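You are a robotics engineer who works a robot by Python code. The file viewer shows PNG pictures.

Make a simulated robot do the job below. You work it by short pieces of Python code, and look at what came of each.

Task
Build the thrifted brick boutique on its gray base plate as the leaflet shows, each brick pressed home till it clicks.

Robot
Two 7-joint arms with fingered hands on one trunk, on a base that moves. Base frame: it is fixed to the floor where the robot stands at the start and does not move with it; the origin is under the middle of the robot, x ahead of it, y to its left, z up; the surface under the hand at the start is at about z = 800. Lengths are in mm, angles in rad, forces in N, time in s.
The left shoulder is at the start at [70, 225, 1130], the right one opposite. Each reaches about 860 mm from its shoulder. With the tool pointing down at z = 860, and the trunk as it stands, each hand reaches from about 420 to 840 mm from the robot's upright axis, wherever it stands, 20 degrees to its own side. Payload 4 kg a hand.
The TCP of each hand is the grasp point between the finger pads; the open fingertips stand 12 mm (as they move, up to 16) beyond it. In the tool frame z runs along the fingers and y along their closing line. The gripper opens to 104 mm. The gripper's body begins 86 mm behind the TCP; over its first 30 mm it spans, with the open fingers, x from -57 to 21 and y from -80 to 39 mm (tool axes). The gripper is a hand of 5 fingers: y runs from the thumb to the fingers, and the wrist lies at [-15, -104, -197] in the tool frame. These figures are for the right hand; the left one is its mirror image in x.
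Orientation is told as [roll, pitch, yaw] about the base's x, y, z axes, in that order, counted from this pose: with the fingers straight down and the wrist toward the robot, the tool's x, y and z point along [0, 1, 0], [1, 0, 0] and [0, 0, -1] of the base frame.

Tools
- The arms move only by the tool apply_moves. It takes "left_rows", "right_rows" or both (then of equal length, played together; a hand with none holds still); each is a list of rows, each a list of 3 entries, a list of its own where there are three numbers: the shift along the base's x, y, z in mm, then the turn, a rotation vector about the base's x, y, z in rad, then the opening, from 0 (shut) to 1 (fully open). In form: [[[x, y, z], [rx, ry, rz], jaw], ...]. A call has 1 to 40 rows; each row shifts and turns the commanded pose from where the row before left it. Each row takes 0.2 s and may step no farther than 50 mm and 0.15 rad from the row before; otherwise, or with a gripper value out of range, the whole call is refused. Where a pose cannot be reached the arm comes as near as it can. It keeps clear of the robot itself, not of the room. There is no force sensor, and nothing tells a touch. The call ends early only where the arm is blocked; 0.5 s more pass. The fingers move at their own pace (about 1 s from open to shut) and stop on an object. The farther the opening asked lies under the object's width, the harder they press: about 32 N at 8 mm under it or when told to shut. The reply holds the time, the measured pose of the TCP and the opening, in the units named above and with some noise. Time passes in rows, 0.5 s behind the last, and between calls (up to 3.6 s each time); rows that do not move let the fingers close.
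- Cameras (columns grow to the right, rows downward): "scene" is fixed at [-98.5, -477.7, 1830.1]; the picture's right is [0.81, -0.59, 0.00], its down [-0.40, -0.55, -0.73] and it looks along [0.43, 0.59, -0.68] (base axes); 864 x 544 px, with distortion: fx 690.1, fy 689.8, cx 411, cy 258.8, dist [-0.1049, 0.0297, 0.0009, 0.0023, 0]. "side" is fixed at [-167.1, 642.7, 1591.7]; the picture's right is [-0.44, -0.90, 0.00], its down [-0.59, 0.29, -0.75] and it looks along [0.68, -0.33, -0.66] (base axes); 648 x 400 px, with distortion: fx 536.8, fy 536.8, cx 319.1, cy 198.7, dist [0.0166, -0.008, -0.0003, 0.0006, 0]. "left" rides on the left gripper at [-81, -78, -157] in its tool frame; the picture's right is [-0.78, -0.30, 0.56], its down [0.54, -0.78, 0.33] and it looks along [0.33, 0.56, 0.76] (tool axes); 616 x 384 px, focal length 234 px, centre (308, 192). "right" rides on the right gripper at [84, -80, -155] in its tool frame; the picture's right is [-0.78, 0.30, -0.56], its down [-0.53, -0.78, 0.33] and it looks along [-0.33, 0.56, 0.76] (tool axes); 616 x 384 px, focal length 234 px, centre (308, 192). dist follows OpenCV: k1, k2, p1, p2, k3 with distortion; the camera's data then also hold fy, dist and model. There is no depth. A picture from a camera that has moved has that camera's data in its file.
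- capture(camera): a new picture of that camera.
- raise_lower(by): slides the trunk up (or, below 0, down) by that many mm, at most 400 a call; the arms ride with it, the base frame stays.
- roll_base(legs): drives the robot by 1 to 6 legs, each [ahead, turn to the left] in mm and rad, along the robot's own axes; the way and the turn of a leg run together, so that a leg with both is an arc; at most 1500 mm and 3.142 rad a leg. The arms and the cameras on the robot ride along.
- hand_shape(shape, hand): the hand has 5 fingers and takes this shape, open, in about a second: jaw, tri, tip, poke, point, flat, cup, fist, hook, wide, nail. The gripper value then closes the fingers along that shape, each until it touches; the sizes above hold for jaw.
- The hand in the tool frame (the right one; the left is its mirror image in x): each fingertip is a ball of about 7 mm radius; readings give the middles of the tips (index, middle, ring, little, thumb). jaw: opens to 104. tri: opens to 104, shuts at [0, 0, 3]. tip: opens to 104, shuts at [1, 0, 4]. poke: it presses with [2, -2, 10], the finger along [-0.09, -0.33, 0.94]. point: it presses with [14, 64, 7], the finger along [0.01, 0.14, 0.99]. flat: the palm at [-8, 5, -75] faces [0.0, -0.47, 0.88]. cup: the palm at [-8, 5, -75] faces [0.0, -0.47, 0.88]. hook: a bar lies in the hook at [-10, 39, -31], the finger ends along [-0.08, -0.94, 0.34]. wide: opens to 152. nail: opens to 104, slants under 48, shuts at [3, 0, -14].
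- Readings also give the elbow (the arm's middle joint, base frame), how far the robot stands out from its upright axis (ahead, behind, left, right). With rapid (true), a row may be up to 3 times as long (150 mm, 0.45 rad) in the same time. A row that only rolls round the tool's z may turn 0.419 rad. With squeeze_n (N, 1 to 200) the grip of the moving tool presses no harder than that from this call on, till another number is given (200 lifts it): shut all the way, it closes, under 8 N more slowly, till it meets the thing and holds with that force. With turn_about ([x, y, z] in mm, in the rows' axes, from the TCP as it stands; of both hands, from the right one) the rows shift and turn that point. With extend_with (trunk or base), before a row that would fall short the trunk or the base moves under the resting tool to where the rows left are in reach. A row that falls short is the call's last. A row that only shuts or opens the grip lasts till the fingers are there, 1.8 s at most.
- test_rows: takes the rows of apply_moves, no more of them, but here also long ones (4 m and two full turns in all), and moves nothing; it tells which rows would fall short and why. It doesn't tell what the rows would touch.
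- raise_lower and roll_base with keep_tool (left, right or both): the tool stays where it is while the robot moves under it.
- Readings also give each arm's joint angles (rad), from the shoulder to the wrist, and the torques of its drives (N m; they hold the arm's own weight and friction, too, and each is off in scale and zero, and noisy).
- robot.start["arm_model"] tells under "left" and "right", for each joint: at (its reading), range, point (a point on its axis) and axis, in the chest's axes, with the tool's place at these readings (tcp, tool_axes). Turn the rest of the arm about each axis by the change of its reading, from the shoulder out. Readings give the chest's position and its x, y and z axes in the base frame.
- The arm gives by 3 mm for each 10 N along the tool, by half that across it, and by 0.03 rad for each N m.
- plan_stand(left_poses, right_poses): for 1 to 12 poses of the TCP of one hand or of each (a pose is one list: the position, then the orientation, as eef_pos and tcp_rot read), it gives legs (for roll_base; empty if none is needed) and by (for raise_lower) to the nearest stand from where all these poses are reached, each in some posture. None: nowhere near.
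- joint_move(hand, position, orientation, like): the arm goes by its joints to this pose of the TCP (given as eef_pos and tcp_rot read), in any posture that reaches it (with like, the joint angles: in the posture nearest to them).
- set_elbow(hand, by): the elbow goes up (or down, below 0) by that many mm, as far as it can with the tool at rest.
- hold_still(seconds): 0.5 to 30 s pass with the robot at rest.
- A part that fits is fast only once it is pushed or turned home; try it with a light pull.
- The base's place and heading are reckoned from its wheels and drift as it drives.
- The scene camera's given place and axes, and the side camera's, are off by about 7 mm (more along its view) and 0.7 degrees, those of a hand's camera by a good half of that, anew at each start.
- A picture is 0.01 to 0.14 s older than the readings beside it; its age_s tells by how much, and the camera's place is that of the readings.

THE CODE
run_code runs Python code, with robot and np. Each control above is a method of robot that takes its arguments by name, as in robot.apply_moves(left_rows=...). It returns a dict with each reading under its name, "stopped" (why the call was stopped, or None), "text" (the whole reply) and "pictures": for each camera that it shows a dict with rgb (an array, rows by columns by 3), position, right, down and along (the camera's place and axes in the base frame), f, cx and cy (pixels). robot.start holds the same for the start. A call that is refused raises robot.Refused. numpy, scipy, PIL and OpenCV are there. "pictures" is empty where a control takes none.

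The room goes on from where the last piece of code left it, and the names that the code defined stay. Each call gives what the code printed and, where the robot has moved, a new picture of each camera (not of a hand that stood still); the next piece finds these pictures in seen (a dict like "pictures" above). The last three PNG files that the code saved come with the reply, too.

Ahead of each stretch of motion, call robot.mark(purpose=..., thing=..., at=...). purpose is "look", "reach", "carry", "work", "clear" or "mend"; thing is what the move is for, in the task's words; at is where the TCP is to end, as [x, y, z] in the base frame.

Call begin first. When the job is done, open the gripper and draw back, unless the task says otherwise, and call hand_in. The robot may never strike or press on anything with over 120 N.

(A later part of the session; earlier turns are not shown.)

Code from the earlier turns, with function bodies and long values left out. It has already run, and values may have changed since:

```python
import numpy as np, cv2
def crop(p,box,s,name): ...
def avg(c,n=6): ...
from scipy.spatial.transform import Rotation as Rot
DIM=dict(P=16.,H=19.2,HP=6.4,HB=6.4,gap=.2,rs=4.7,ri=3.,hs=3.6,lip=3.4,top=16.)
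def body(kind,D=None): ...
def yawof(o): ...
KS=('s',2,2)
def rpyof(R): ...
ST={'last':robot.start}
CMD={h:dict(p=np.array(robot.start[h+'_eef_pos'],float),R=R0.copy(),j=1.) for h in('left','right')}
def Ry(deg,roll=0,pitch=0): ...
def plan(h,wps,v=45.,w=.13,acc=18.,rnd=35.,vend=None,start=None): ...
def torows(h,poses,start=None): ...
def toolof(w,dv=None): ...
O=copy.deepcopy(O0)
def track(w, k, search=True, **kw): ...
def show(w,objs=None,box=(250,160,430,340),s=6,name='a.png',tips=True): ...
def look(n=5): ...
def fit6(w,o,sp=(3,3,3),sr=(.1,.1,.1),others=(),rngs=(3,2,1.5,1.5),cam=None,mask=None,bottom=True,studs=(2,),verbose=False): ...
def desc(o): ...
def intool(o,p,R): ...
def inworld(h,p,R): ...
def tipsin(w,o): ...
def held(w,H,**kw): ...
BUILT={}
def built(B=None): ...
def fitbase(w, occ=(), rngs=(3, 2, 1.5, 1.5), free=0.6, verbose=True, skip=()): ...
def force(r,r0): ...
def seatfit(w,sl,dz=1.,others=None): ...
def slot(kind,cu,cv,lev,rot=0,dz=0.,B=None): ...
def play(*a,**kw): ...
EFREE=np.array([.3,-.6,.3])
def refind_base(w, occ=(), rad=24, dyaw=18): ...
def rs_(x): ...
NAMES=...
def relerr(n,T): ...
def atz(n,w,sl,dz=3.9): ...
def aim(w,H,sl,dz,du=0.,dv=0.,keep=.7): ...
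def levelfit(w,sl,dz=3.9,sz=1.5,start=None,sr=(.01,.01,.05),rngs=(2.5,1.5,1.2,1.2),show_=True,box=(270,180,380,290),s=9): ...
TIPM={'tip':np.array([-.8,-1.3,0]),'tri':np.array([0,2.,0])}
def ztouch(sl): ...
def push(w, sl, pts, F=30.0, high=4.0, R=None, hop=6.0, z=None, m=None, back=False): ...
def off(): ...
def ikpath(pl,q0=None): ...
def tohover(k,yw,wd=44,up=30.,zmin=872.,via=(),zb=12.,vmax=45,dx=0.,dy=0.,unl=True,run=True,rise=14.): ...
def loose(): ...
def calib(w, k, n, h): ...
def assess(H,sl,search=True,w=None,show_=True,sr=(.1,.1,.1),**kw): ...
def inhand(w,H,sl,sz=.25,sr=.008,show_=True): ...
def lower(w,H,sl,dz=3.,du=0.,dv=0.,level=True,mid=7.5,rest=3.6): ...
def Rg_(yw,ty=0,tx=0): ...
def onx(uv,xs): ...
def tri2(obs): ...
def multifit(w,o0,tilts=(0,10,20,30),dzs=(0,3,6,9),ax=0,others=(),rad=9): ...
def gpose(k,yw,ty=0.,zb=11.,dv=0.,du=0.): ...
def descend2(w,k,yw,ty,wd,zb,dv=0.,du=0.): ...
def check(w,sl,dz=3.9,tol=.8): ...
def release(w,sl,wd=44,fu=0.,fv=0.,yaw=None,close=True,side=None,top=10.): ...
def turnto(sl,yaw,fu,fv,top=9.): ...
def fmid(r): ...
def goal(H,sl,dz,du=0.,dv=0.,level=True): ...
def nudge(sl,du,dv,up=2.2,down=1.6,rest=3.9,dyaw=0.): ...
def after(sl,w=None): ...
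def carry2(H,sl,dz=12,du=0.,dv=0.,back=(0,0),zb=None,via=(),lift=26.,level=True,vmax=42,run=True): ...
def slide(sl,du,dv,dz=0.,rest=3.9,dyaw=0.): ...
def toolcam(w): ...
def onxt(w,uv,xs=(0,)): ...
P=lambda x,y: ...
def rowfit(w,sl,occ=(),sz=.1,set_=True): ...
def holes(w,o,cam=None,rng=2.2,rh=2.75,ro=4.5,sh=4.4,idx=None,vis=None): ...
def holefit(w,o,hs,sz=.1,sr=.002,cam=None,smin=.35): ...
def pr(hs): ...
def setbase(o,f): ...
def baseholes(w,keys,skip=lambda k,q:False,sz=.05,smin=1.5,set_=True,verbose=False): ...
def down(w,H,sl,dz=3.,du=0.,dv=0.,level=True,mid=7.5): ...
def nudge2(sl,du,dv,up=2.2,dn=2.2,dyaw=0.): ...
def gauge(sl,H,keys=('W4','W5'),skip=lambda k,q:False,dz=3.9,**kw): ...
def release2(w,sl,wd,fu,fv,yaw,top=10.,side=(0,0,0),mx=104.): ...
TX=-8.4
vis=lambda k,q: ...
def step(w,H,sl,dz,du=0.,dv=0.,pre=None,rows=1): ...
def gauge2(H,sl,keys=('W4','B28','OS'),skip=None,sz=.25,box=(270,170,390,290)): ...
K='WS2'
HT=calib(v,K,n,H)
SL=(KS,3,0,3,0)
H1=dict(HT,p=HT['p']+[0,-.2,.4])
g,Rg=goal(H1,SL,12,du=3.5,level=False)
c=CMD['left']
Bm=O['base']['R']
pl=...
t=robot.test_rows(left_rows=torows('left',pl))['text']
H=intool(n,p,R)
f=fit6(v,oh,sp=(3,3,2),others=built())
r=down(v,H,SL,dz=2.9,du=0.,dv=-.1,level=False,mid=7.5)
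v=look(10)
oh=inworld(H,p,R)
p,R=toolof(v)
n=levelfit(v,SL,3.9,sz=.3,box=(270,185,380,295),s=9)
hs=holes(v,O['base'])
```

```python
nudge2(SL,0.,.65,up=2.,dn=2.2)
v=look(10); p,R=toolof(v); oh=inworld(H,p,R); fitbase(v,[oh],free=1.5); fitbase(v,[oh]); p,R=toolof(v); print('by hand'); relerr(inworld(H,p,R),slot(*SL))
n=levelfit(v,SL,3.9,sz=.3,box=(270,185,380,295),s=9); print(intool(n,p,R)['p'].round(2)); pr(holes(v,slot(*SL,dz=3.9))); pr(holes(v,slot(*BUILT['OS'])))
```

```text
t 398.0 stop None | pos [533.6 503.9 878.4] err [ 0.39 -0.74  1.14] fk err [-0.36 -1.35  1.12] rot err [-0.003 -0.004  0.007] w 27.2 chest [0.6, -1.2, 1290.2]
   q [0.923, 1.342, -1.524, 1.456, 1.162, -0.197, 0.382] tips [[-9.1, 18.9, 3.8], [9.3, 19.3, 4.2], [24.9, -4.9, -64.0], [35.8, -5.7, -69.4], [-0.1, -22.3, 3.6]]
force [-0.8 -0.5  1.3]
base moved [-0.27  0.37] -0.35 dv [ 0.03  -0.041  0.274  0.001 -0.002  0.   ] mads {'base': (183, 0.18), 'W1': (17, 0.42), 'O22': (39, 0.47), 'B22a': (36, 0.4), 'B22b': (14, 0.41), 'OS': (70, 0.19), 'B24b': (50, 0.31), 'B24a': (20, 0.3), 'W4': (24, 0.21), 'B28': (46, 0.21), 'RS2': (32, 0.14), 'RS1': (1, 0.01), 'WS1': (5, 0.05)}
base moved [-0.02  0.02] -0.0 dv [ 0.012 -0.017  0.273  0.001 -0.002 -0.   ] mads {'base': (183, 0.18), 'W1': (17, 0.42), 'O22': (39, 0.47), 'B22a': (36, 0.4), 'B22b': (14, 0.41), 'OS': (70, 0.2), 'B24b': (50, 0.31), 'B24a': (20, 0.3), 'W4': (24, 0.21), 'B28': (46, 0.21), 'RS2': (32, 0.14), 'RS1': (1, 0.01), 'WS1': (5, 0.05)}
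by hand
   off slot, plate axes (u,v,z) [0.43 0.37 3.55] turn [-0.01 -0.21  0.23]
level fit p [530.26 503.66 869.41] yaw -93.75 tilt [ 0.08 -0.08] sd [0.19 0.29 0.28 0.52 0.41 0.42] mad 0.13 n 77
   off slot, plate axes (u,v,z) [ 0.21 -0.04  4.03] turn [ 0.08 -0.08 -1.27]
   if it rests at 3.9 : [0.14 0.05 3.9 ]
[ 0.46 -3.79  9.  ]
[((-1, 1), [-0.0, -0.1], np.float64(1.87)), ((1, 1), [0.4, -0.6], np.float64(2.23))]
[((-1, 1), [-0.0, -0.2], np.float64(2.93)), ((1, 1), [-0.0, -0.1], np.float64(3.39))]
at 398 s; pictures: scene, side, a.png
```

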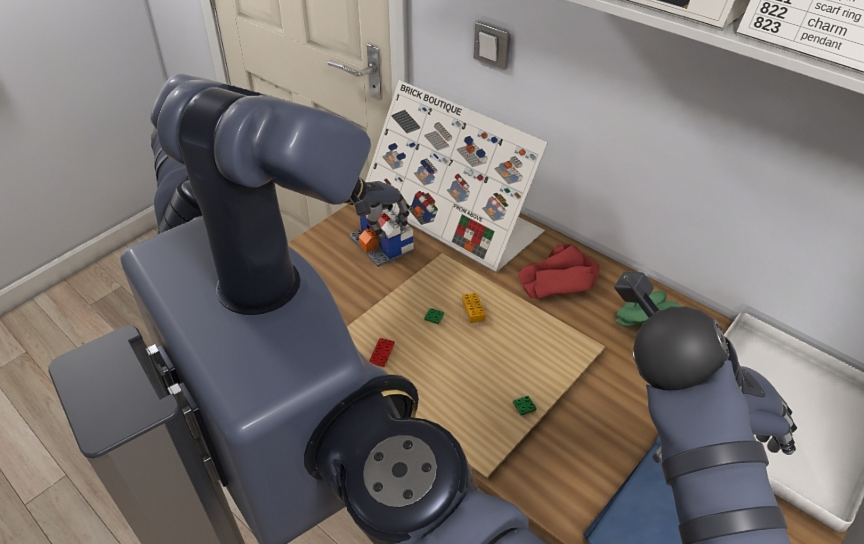

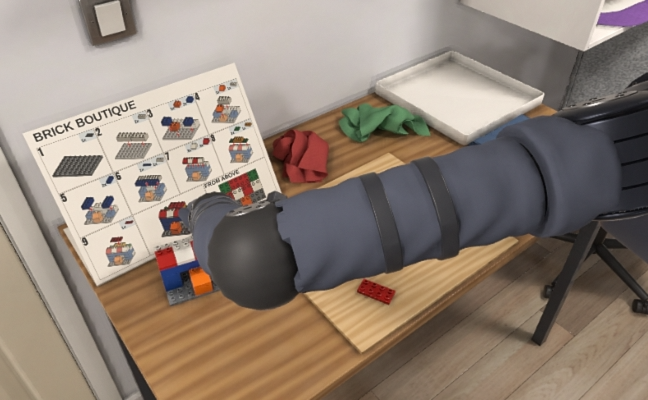

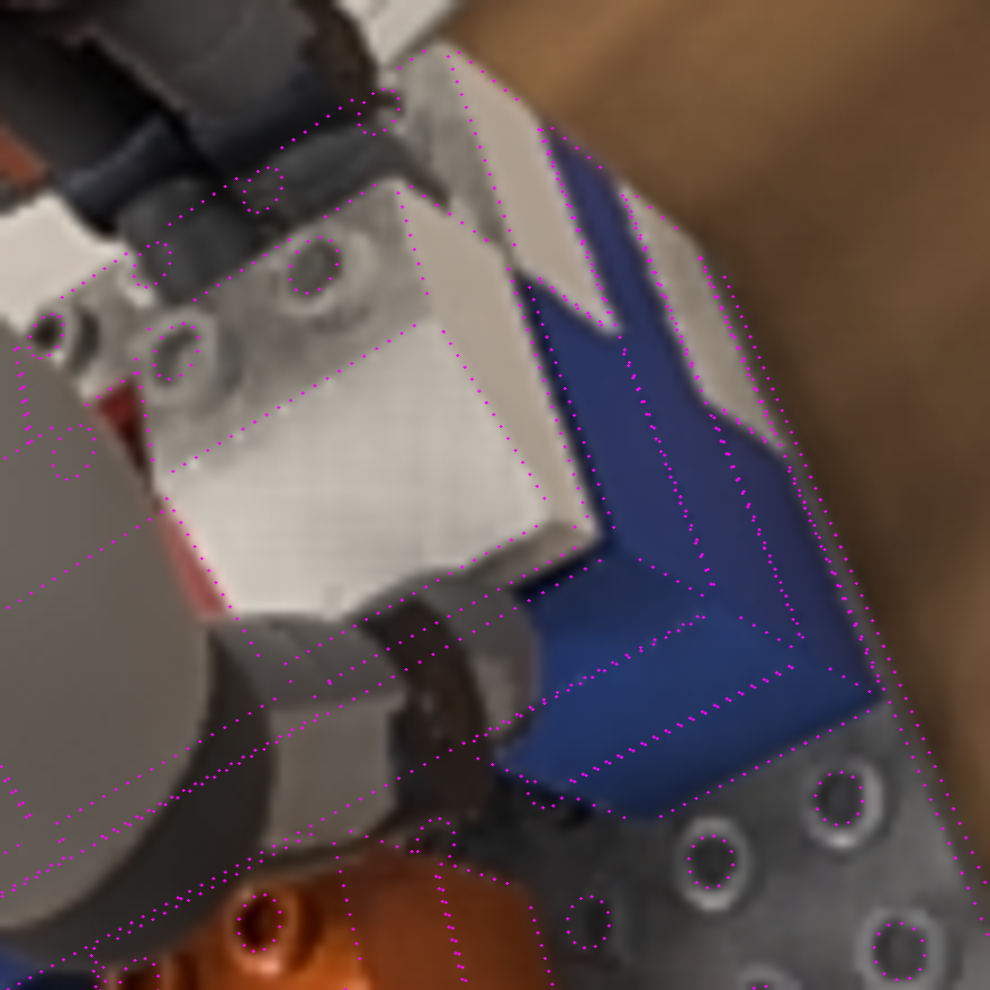

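```python
def release2(w,sl,wd,fu,fv,yaw,top=10.,side=(0,0,0),mx=104.,close=True):
    c=CMD['left']; g,Rg=c['p'],c['R']; T=slot(*sl); Rp=Ry(yaw); j=wd/mx
    q=T['p']+O['base']['R']@[fu,fv,0]-Rp@TIPM[ST['last']['left_shape']]-EFREE*[1,2,0]; q[2]=ztouch(sl)+top
    g2=g+np.array(side); big=np.linalg.norm(Rot.from_matrix(Rp@Rg.T).as_rotvec())>.8
    ps=[(g,Rg,j)]+plan('left',[(g2+[0,0,4],None,j),(np.r_[g2[:2],q[2]-1],None,j),(q,Rp,0. if big and close else j)],v=16,acc=8,w=.148,rnd=2,start=dict(p=g,R=Rg,j=j))+([(q,Rp,0.)] if close else [])
    t=robot.test_rows(left_rows=torows('left',ps))['text']; print(len(ps),t[:21]); assert 'every row' in t
    robot.mark(purpose='work',thing=NAMES[K],at=[float(q[0]),float(q[1]),float(ztouch(sl))])
    return play(ps,squeeze_n=8)
r=release2(v,SL,42,0,5.5,yawof(O['base'])+90); rfree=r
v=look(8); fitbase(v,[slot(*SL,dz=3.9)],free=1.5); fitbase(v,[slot(*SL,dz=3.9)])
n=levelfit(v,SL,3.9,sz=.3,box=(260,170,400,310),s=7); e,a=relerr(n,slot(*SL))
assert r['left_gripper_width']<2 and np.abs(e[:2]).max()<.7 and abs(a[2])<2
B0=dict(O['base'])
push(v,SL,[(0,5.5)],F=35,m=np.array([0,2.3,0]))
v=look(8); refind_base(v,rad=3,dyaw=1.5); fitbase(v,[slot(*SL)],free=1.5); fitbase(v,[slot(*SL)],free=1.5)
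n=levelfit(v,SL,0.,sr=(.05,.05,.05),sz=3,show_=False); seatfit(v,SL); print(tipsin(v,slot(*SL)))
crop(v,(250,185,390,315),8,'b.png')
s2=avg('scene',8); crop(s2,(340,185,430,270),10,'c.png')
```

```text
7 every row is in reach
t 402.3 stop None | pos [532.4 504.6 910.4] err [-0.49  0.05  1.61] fk err [ 0.27 -1.43  0.64] rot err [-0.004 -0.003  0.005] w 0.0 chest [0.5, -1.0, 1290.2]
   q [1.037, 1.346, -1.497, 1.47, 1.367, -0.473, 0.195] tips [[-8.6, 4.1, 4.1], [8.8, 4.6, 2.7], [25.2, -6.1, -57.3], [35.3, -7.6, -63.4], [-0.2, -3.7, 3.4]]
base moved [ 0.26 -0.14] 0.02 dv [-0.028  0.016 -0.35   0.002 -0.002  0.   ] mads {'base': (179, 0.18), 'W1': (15, 0.34), 'O22': (31, 0.5), 'B22a': (30, 0.36), 'B22b': (15, 0.85), 'OS': (88, 0.17), 'B24b': (46, 0.31), 'B24a': (16, 0.42), 'W4': (42, 0.19), 'B28': (76, 0.29), 'RS2': (24, 0.08), 'RS1': (14, 0.13), 'WS1': (14, 0.07)}
base moved [ 0.02 -0.01] -0.0 dv [-0.012  0.008 -0.345  0.002 -0.002  0.   ] mads {'base': (179, 0.18), 'W1': (15, 0.34), 'O22': (31, 0.5), 'B22a': (30, 0.36), 'B22b': (15, 0.85), 'OS': (88, 0.17), 'B24b': (46, 0.31), 'B24a': (16, 0.42), 'W4': (40, 0.18), 'B28': (76, 0.29), 'RS2': (24, 0.08), 'RS1': (14, 0.13), 'WS1': (14, 0.07)}
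level fit p [530.09 503.58 869.36] yaw -92.24 tilt [-0.26 -0.3 ] sd [0.18 0.16 0.29 0.48 0.43 0.42] mad 0.13 n 100
   off slot, plate axes (u,v,z) [ 0.16 -0.51  3.99] turn [-0.26 -0.3   0.21]
   if it rests at 3.9 : [ 0.12 -0.47  3.9 ]
   off slot, plate axes (u,v,z) [ 0.16 -0.51  3.99] turn [-0.26 -0.3   0.21]
t 403.9 stop None | pos [535.5 504.6 898.6] err [ 9.34 -2.48 23.61] fk err [ 8.6  -4.72 19.25] rot err [-0.01  -0.04   0.007] w 0.0 chest [-2.5, -3.6, 1289.8]
   q [0.993, 1.326, -1.496, 1.433, 1.374, -0.389, 0.185] tips [[-8.0, 1.0, 3.1], [9.0, 3.9, 2.7], [25.0, -6.1, -65.5], [37.0, -5.6, -69.5], [1.3, -4.5, 1.3]]
force [ 3.4 -0.6 35.3] rows 6
base -> [532.661 551.676 800.676] -92.4552688148956
base moved [-0.13  0.19] -0.16 dv [ 0.014 -0.022  1.413  0.002 -0.002  0.   ] mads {'base': (184, 0.17), 'W1': (15, 0.44), 'O22': (34, 0.65), 'B22a': (32, 0.47), 'B22b': (15, 0.23), 'OS': (91, 0.16), 'B24b': (50, 0.37), 'B24a': (17, 0.47), 'W4': (41, 0.2), 'B28': (81, 0.14), 'RS2': (37, 0.14), 'RS1': (19, 0.25), 'WS1': (15, 0.05)}
base moved [-0.01  0.02] -0.0 dv [ 0.001 -0.002  1.413  0.002 -0.002 -0.   ] mads {'base': (184, 0.17), 'W1': (15, 0.44), 'O22': (34, 0.65), 'B22a': (32, 0.47), 'B22b': (15, 0.23), 'OS': (91, 0.16), 'B24b': (50, 0.37), 'B24a': (17, 0.47), 'W4': (41, 0.2), 'B28': (81, 0.14), 'RS2': (37, 0.14), 'RS1': (19, 0.25), 'WS1': (15, 0.05)}
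level fit p [529.7  503.68 865.64] yaw -92.53 tilt [-1.54 -1.06] sd [0.38 0.33 0.91 0.94 0.56 0.4 ] mad 0.07 n 100
   off slot, plate axes (u,v,z) [ 0.29 -0.62  0.27] turn [-1.54 -1.06  0.07]
   if it rests at 0.0 : [ 0.17 -0.49  0.  ]
   seat dz -0.72 tilt [-0.7 -1.3] mad 0.13 | level: dz -0.07 mad 0.20 n 103
[[8.8, 5.5, 30.0], [-8.3, 8.2, 30.4], [-0.5, -0.2, 31.5]]
at 404 s; pictures: scene, right, left, side, a.png, b.png, c.png
```

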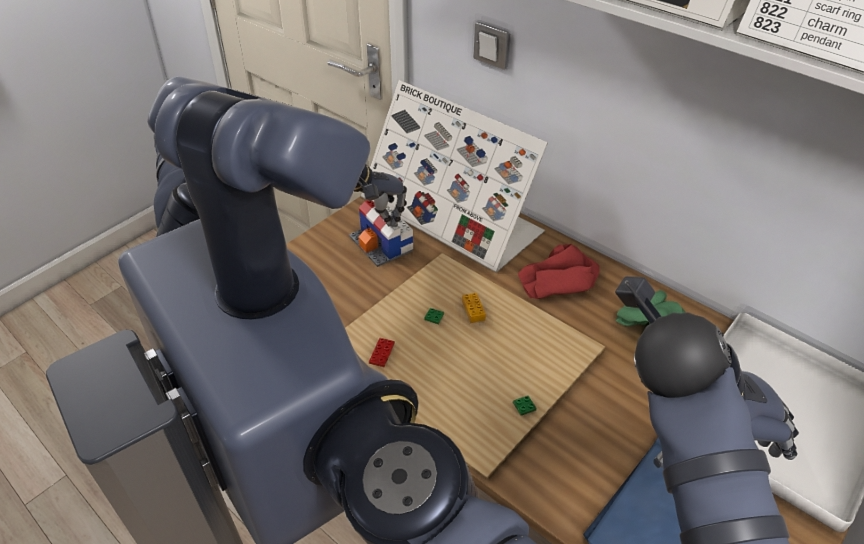

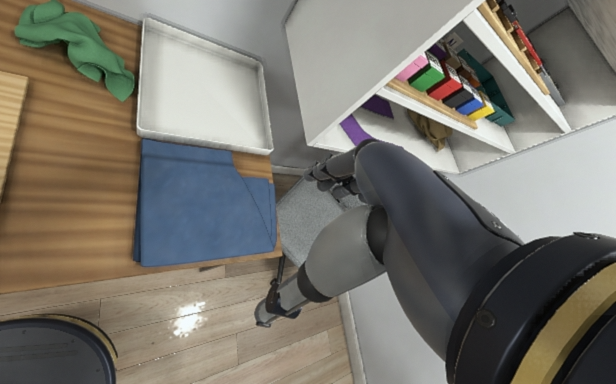

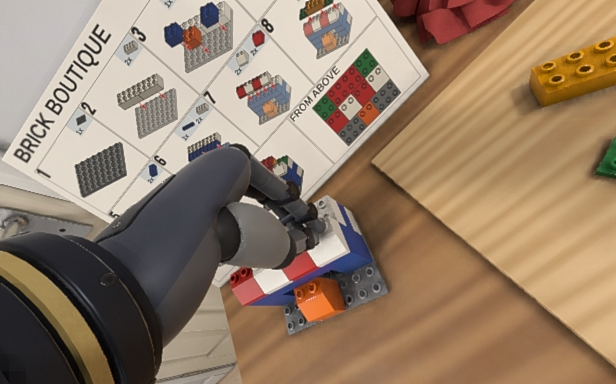

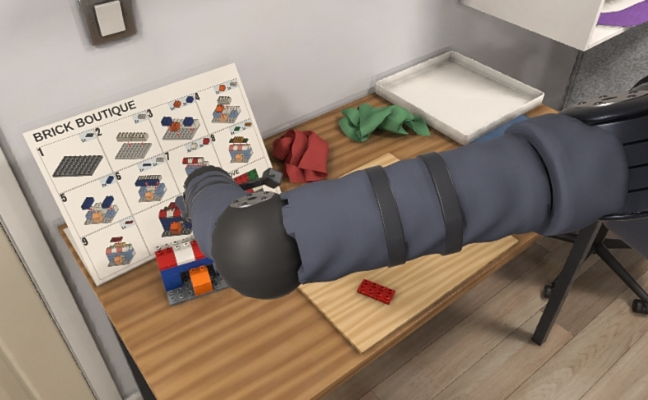

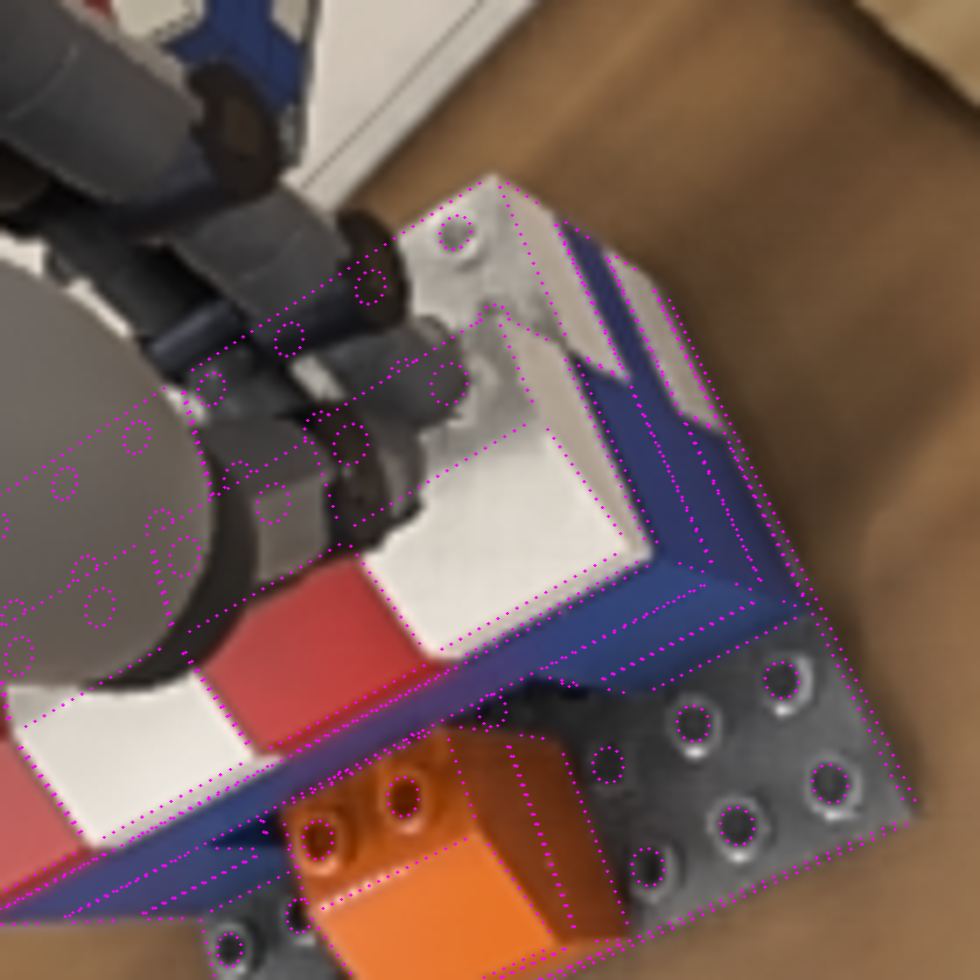

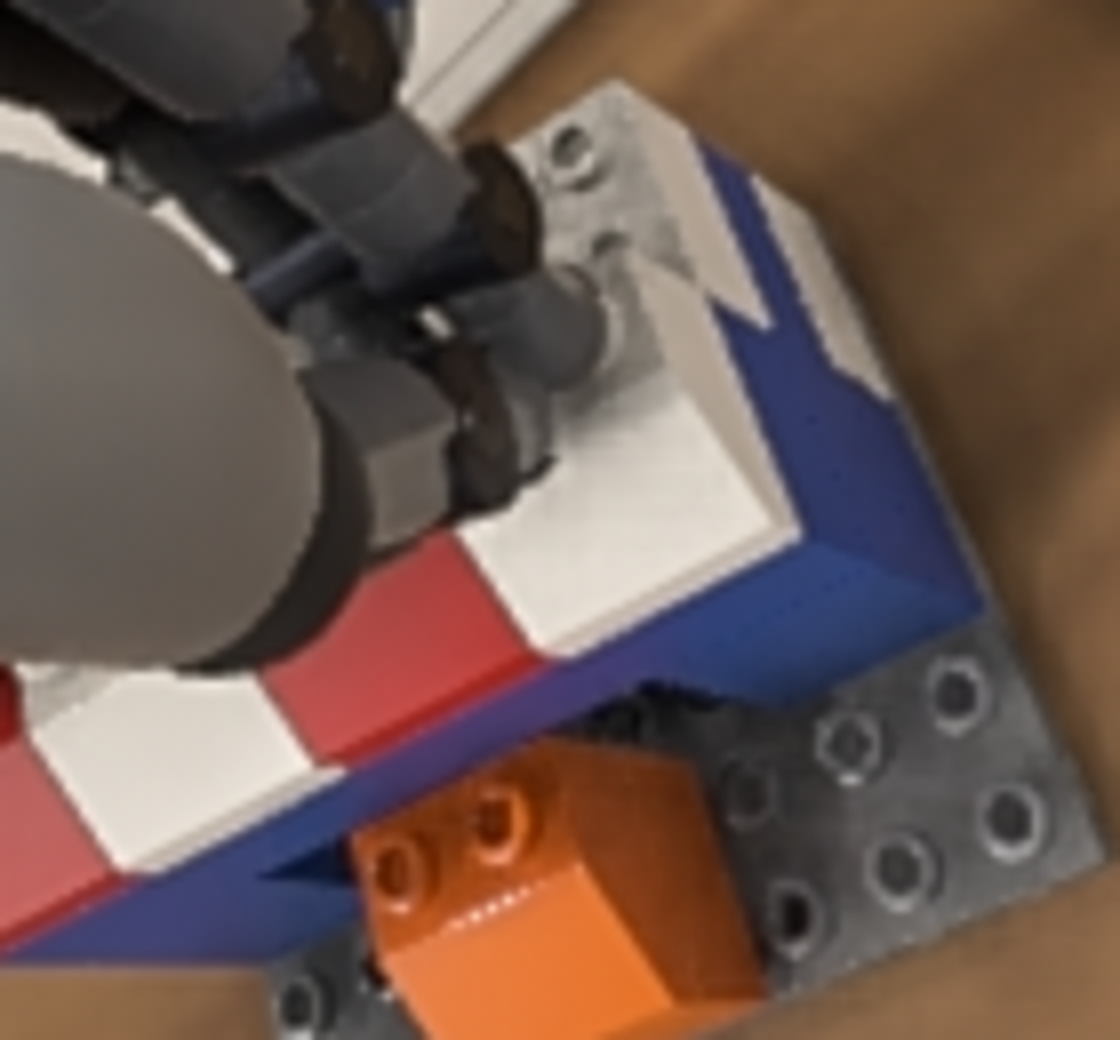

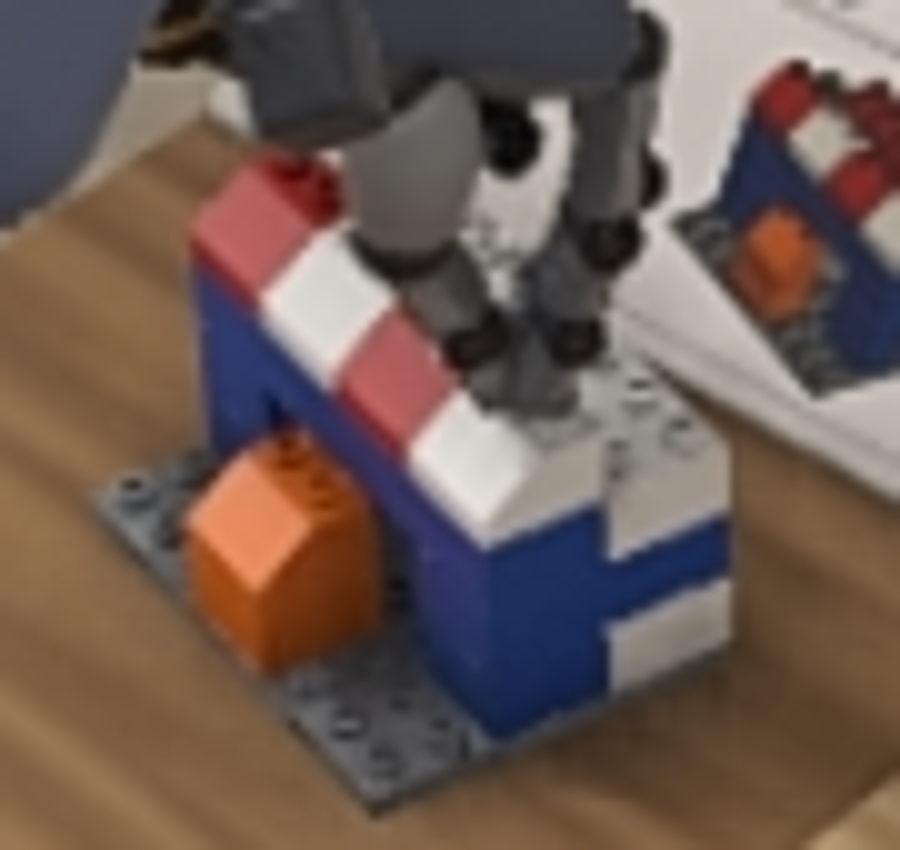

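```python
BUILT[K]=SL; O[K]['on']='plate'; O['base']=B0
print(body(('p',2,2))[0].max(0),body(('p',4,2))[0].max(0),DIM)
K='G1'; YW=yawof(O[K])+90
r=tohover(K,YW,wd=42,zb=7,up=24,zmin=912,dx=-2.5,via=[(np.array([510,420,895.]),Ry(10),None)])
v=look(8); track(v,K); print(desc(O[K])); show(v,loose(),box=(260,170,400,310),s=7); print(tipsin(v,O[K])); pr(holes(v,O[K]))
```

```text
[15.764 15.764  5.747] [31.769 15.764  5.747] {'P': np.float64(16.00475405944665), 'H': np.float64(18.51624749245495), 'HP': np.float64(5.746914328908981), 'HB': 6.4, 'gap': np.float64(0.4818135345251244), 'rs': np.float64(4.7), 'ri': np.float64(2.641160336432879), 'hs': np.float64(4.43180891463652), 'lip': np.float64(6.468133259705442), 'top': np.float64(15.790408185236386)}
rows 13 clear {} (True, np.float64(0.51), array([ 0.84,  0.96, -1.48,  1.9 ,  0.32, -1.29,  1.76]))
every row is in reach
t 406.9 stop None | pos [485.3 286.8 844.6] err [-1.36  0.36 -0.45] fk err [-0.8   0.24  0.91] rot err [-0.001 -0.004  0.003] w 40.1 chest [0.4, 0.4, 1290.7]
   q [0.841, 0.967, -1.487, 1.908, 0.312, -1.29, 1.768] tips [[-9.3, 28.3, 4.0], [9.0, 27.6, 3.8], [24.7, -6.8, -54.8], [35.0, -8.6, -62.0], [-0.1, -28.9, 2.7]]
n 346 mad 0.118
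G1 moved [0.01 0.07] 0.08 now [485.72 288.07 810.35] -59.85 dv [-0.161  0.968  0.495 -0.    -0.     0.   ]
  mads {'Y': 0.13, 'G1': 0.1}
p [485.72 288.07 810.35] yaw -59.85 tilt [0. 0.]
[[9.8, 28.0, 31.5], [-8.5, 27.2, 31.6], [0.7, -29.2, 32.7]]
[((-1, -1), [-0.2, -0.0], np.float64(4.29)), ((-1, 1), [-0.2, -0.0], np.float64(3.55)), ((1, -1), [-0.2, -0.0], np.float64(3.12)), ((1, 1), [-0.2, -0.0], np.float64(2.92))]
at 407 s; pictures: scene, right, left, side, a.png
```

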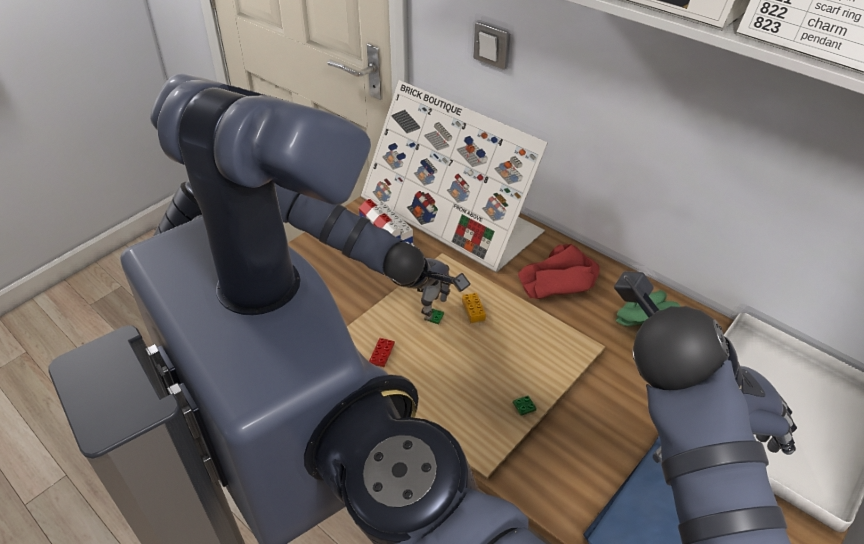

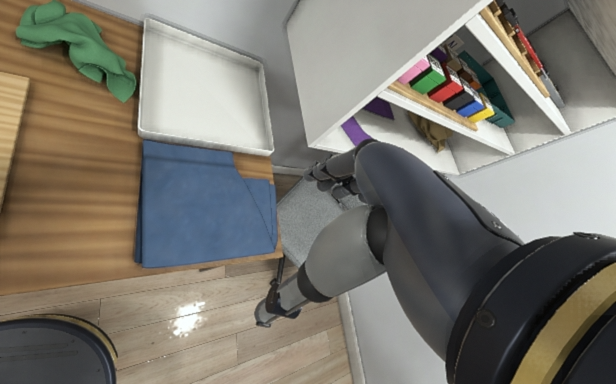

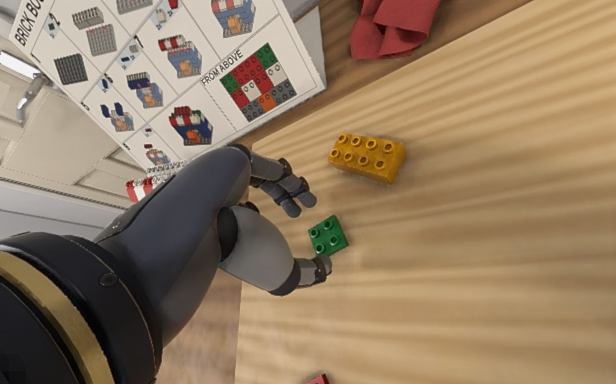

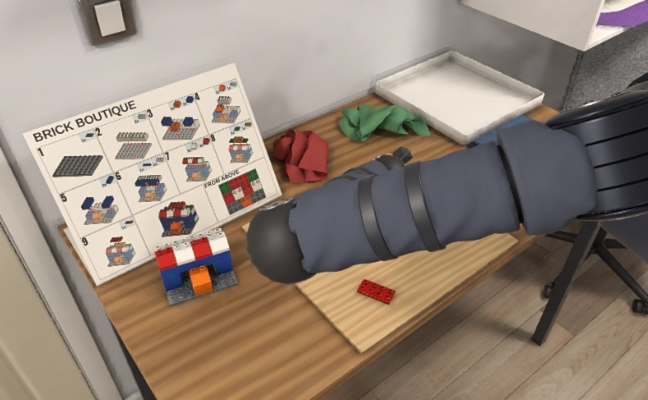

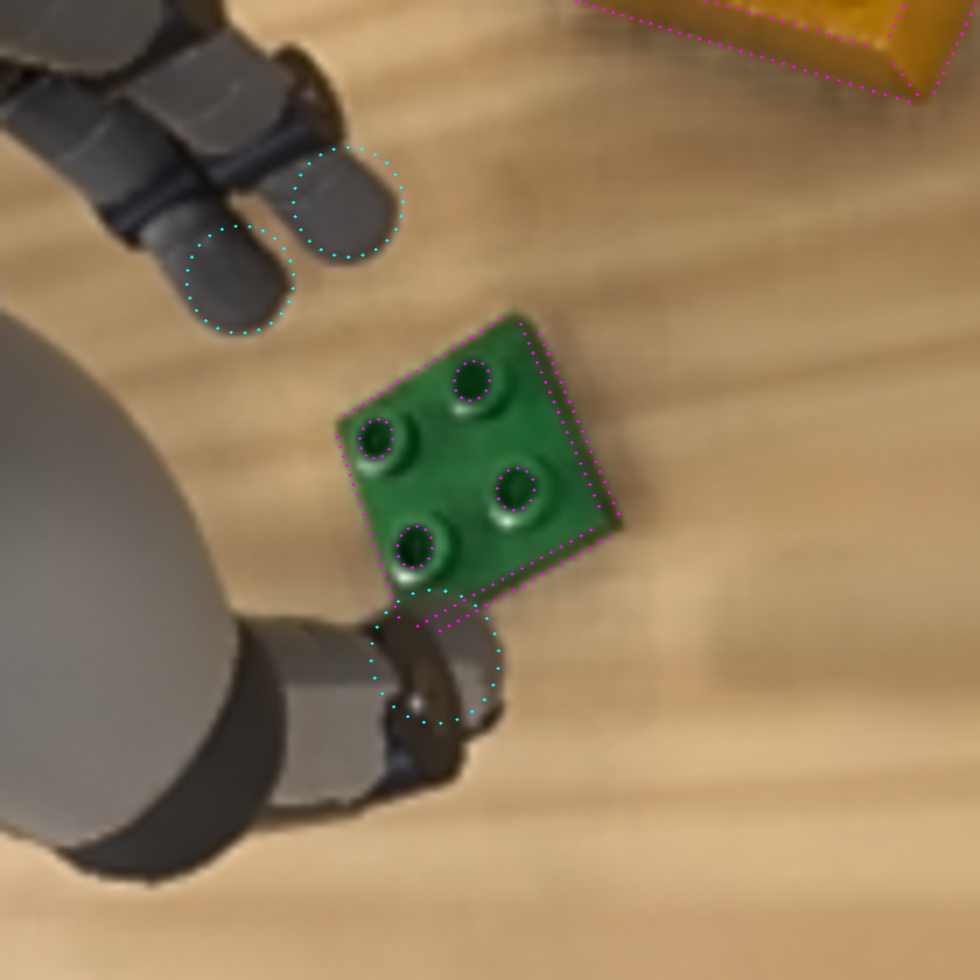

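```python
def platepose(k,yw,zt,dx=-2.5,dy=1.5,tx=-1.6):
    o=O[k]; R=Rg_(yw,0,tx); Rz_=Ry(yw); return o['p']+Rz_@[dx,dy,0]+[0,0,zt]-R@[0,0,3.4],R
YW=yawof(O[K])+90; g,R=platepose(K,YW,5.3); e=(toolof(v)[0]-v['cmd']['p'])*.7; gc=g-e; rfree=ST['last']
r=play(plan('left',[(gc+[0,0,18],R,42/104),(gc+[0,0,4],None,None),(gc,None,None)],v=12,acc=6,rnd=3,vend=2),squeeze_n=5); print(force(r,rfree).round(1))
v=look(8); track(v,K); print(tipsin(v,O[K])); show(v,loose(),box=(260,170,400,310),s=7)
```

```text
t 408.4 stop None | pos [488.  284.5 821.9] err [-0.85 -1.45  3.36] fk err [-0.39 -0.67  3.46] rot err [-0.007  0.002  0.007] w 40.2 chest [-0.1, 0.3, 1291.1]
   q [0.799, 0.925, -1.496, 1.841, 0.244, -1.262, 1.803] tips [[-9.3, 28.3, 4.0], [9.0, 27.6, 3.8], [24.7, -6.8, -54.8], [35.0, -8.6, -62.0], [1.3, -29.8, 3.1]]
[-0.4  0.   5.7]
n 359 mad 0.12
G1 moved [-0.04  0.  ] -0.15 now [485.68 288.08 810.35] -60.0 dv [-0.362  0.508  0.177 -0.001 -0.    -0.   ]
  mads {'Y': 0.12, 'G1': 0.13}
[[12.7, 29.4, 8.8], [-5.6, 28.5, 8.9], [2.6, -28.8, 8.3]]
at 408 s; pictures: scene, left, side, a.png
```

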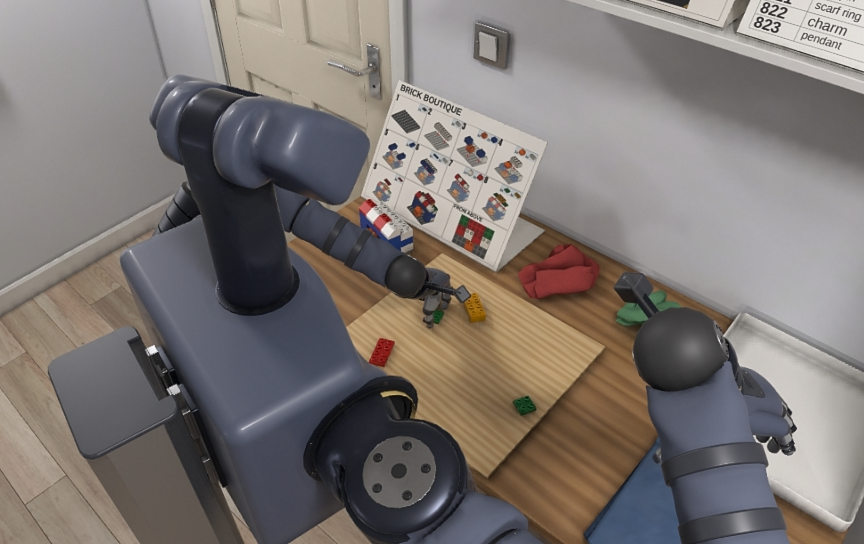

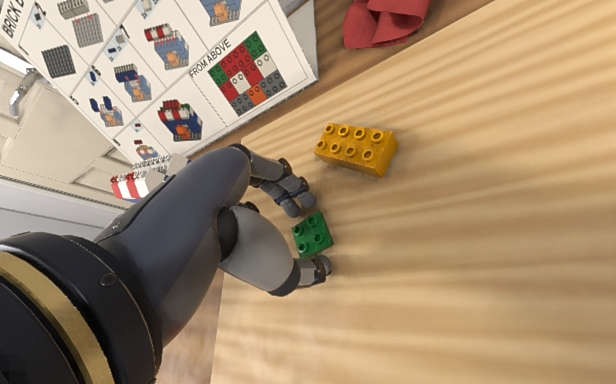

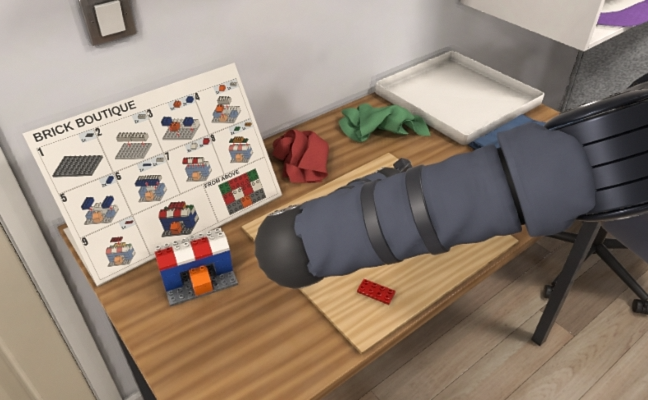

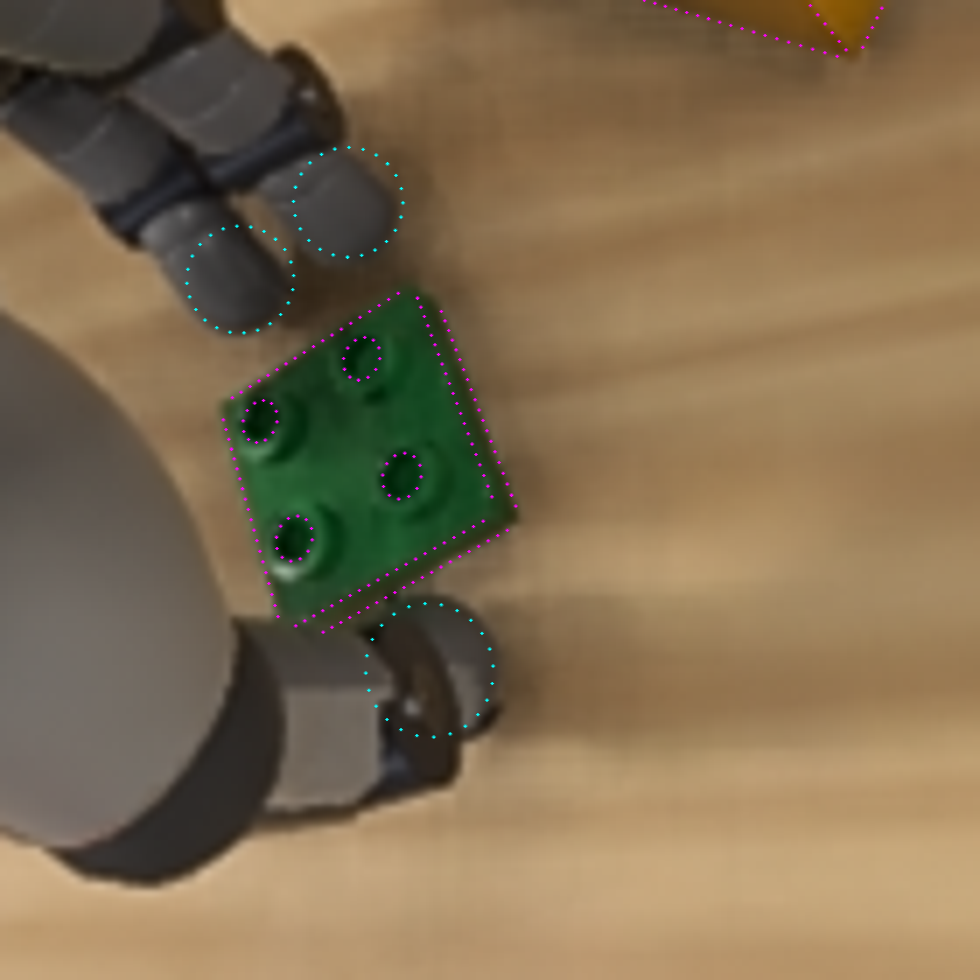

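```python
c=CMD['left']; R=Rg_(YW,0,.5); q=c['p']+[0,0,-.2]; p,Rm=toolof(v); H0=intool(O[K],p+[0,0,-.8],R)
r=play([(q,R,c['j']),(q,R,0.)],squeeze_n=5); print(force(r,rfree).round(1)); O[K]['on']='hand'
w=look(8); w['dv']=v['dv'].copy(); n,H=held(w,H0); v=w; show(v,[n],box=(260,180,380,300),s=8)
HT=calib(v,K,n,H); print(tipsin(v,O[K]))
```

```text
t 409.7 stop None | pos [489.1 285.6 820.9] err [ 0.25 -0.35  2.56] fk err [-0.21  0.69  2.53] rot err [ 0.002 -0.004  0.007] w 28.5 chest [0.2, 0.4, 1290.1]
   q [0.806, 0.929, -1.489, 1.833, 0.284, -1.25, 1.778] tips [[-9.1, 18.6, 4.7], [9.3, 19.1, 3.0], [25.6, -6.3, -55.8], [36.4, -8.0, -63.4], [0.5, -22.1, 3.5]]
[0.6 0.2 3.4]
held p [485.45 287.92 809.48] yaw -58.92 tilt [0.56 9.77] sd [0.65 0.66 1.12 1.48 1.35 0.61] mad 0.25 n 101
   in tool [ 2.92 -1.98 11.81] tips in brick [[10.8, 20.6, 8.8], [-7.6, 21.3, 7.3], [0.8, -20.0, 8.8]]
n 322 mad 0.126
G1 moved [-0.47 -0.13] -0.01 now [484.98 287.8  810.35] -58.92 dv [-0.004  0.772  0.477 -0.    -0.    -0.   ]
  mads {'Y': 0.12, 'G1': 0.14}
in tool [ 3.   -2.9  11.25] bias [-2.41 -2.86 -4.13]
[[12.3, 21.4, 6.5], [-6.1, 22.1, 8.1], [2.3, -19.2, 7.8]]
at 410 s; pictures: scene, left, side, a.png
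```

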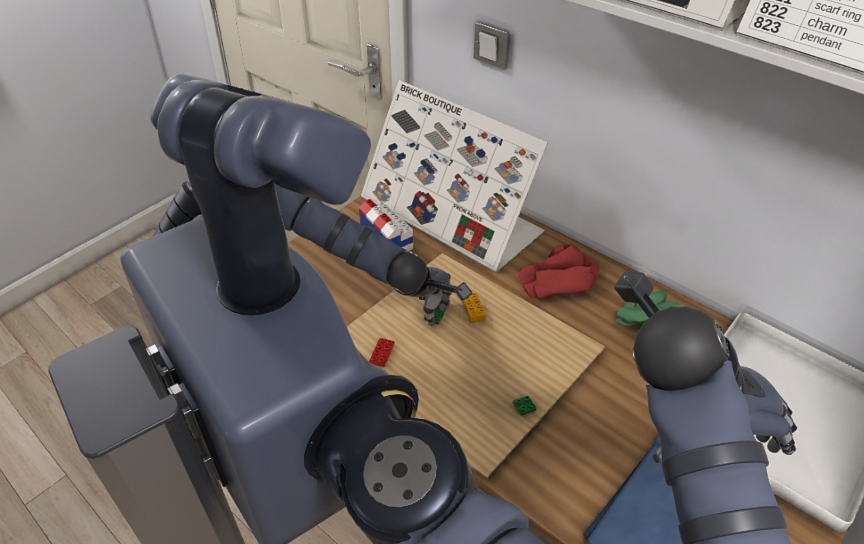

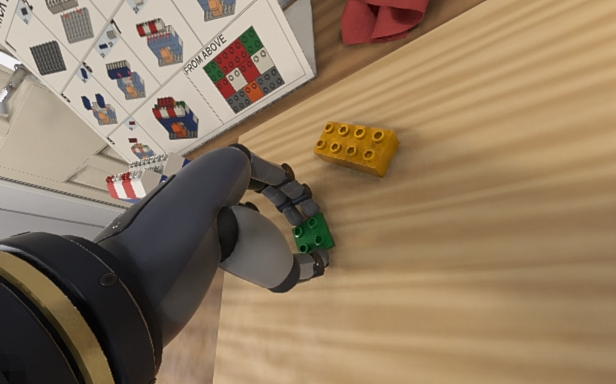

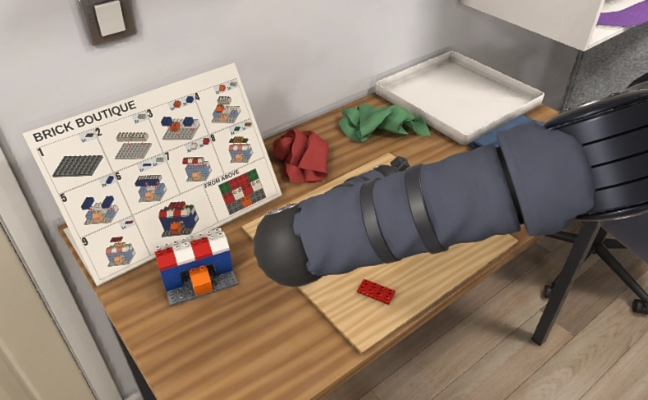

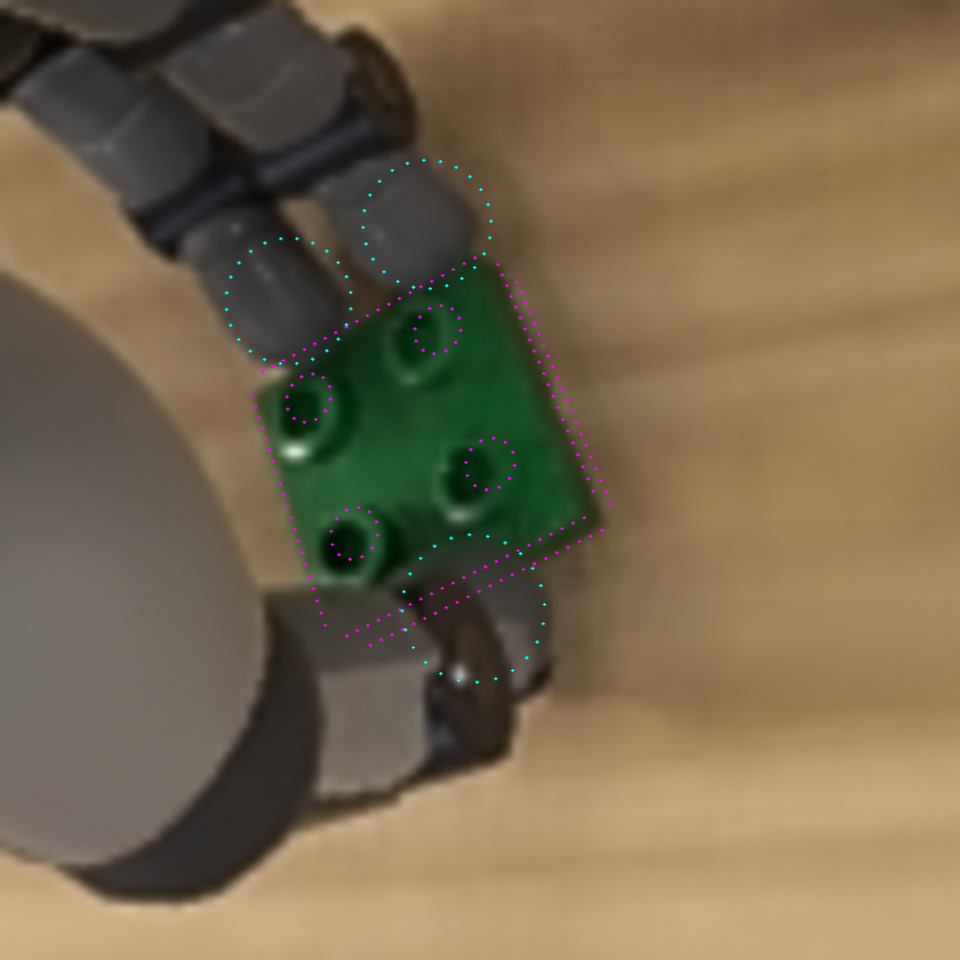

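```python
KG=('p',2,2); SL=(KG,-3,2,3,0)
for rot in (0,90,180,-90):
    g,Rg=goal(HT,(KG,-3,2,3,rot),3.9)
    if abs(np.degrees(rpyof(Rg))[2]-87)<20: SL=(KG,-3,2,3,rot); gg=g
print(SL,gg)
robot.mark(purpose='carry',thing=NAMES[K],at=[float(a) for a in gg])
c=CMD['left']; r=play([(c['p']+[0,0,d],c['R'],0.) for d in (4,10)])
w=look(8); w['dv']=v['dv'].copy(); v=w; p,R=toolof(v); oh=inworld(HT,p,R); hs=holes(v,oh,rng=3.5); pr(hs); hs2=holes(v,O[K],rng=3.5); pr(hs2); show(v,[oh],box=(260,180,380,300),s=8)
```

```text
(('p', 2, 2), -3, 2, 3, 90) [569.538 601.595 880.221]
t 410.6 stop None | pos [488.8 285.7 829.5] err [-0.05 -0.25  1.16] fk err [-0.5   0.06  0.95] rot err [ 0.001 -0.     0.008] w 22.4 chest [0.1, 0.5, 1290.3]
   q [0.834, 0.939, -1.504, 1.854, 0.307, -1.262, 1.778] tips [[-7.7, 15.1, 2.8], [8.3, 16.1, 2.9], [25.0, -5.7, -62.9], [35.8, -6.5, -68.2], [-1.1, -14.5, 1.6]]
[((-1, -1), [-2.8, 2.1], np.float64(0.54)), ((-1, 1), [1.8, -3.0], np.float64(0.69)), ((1, -1), [3.2, -1.4], np.float64(0.1)), ((1, 1), [-2.2, -1.9], np.float64(1.26))]
[((-1, -1), [2.2, 2.7], np.float64(1.12)), ((-1, 1), [0.4, -1.6], np.float64(2.8)), ((1, -1), [2.5, 0.4], np.float64(1.92)), ((1, 1), [0.3, 0.2], np.float64(1.39))]
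at 411 s; pictures: scene, left, side, a.png
```

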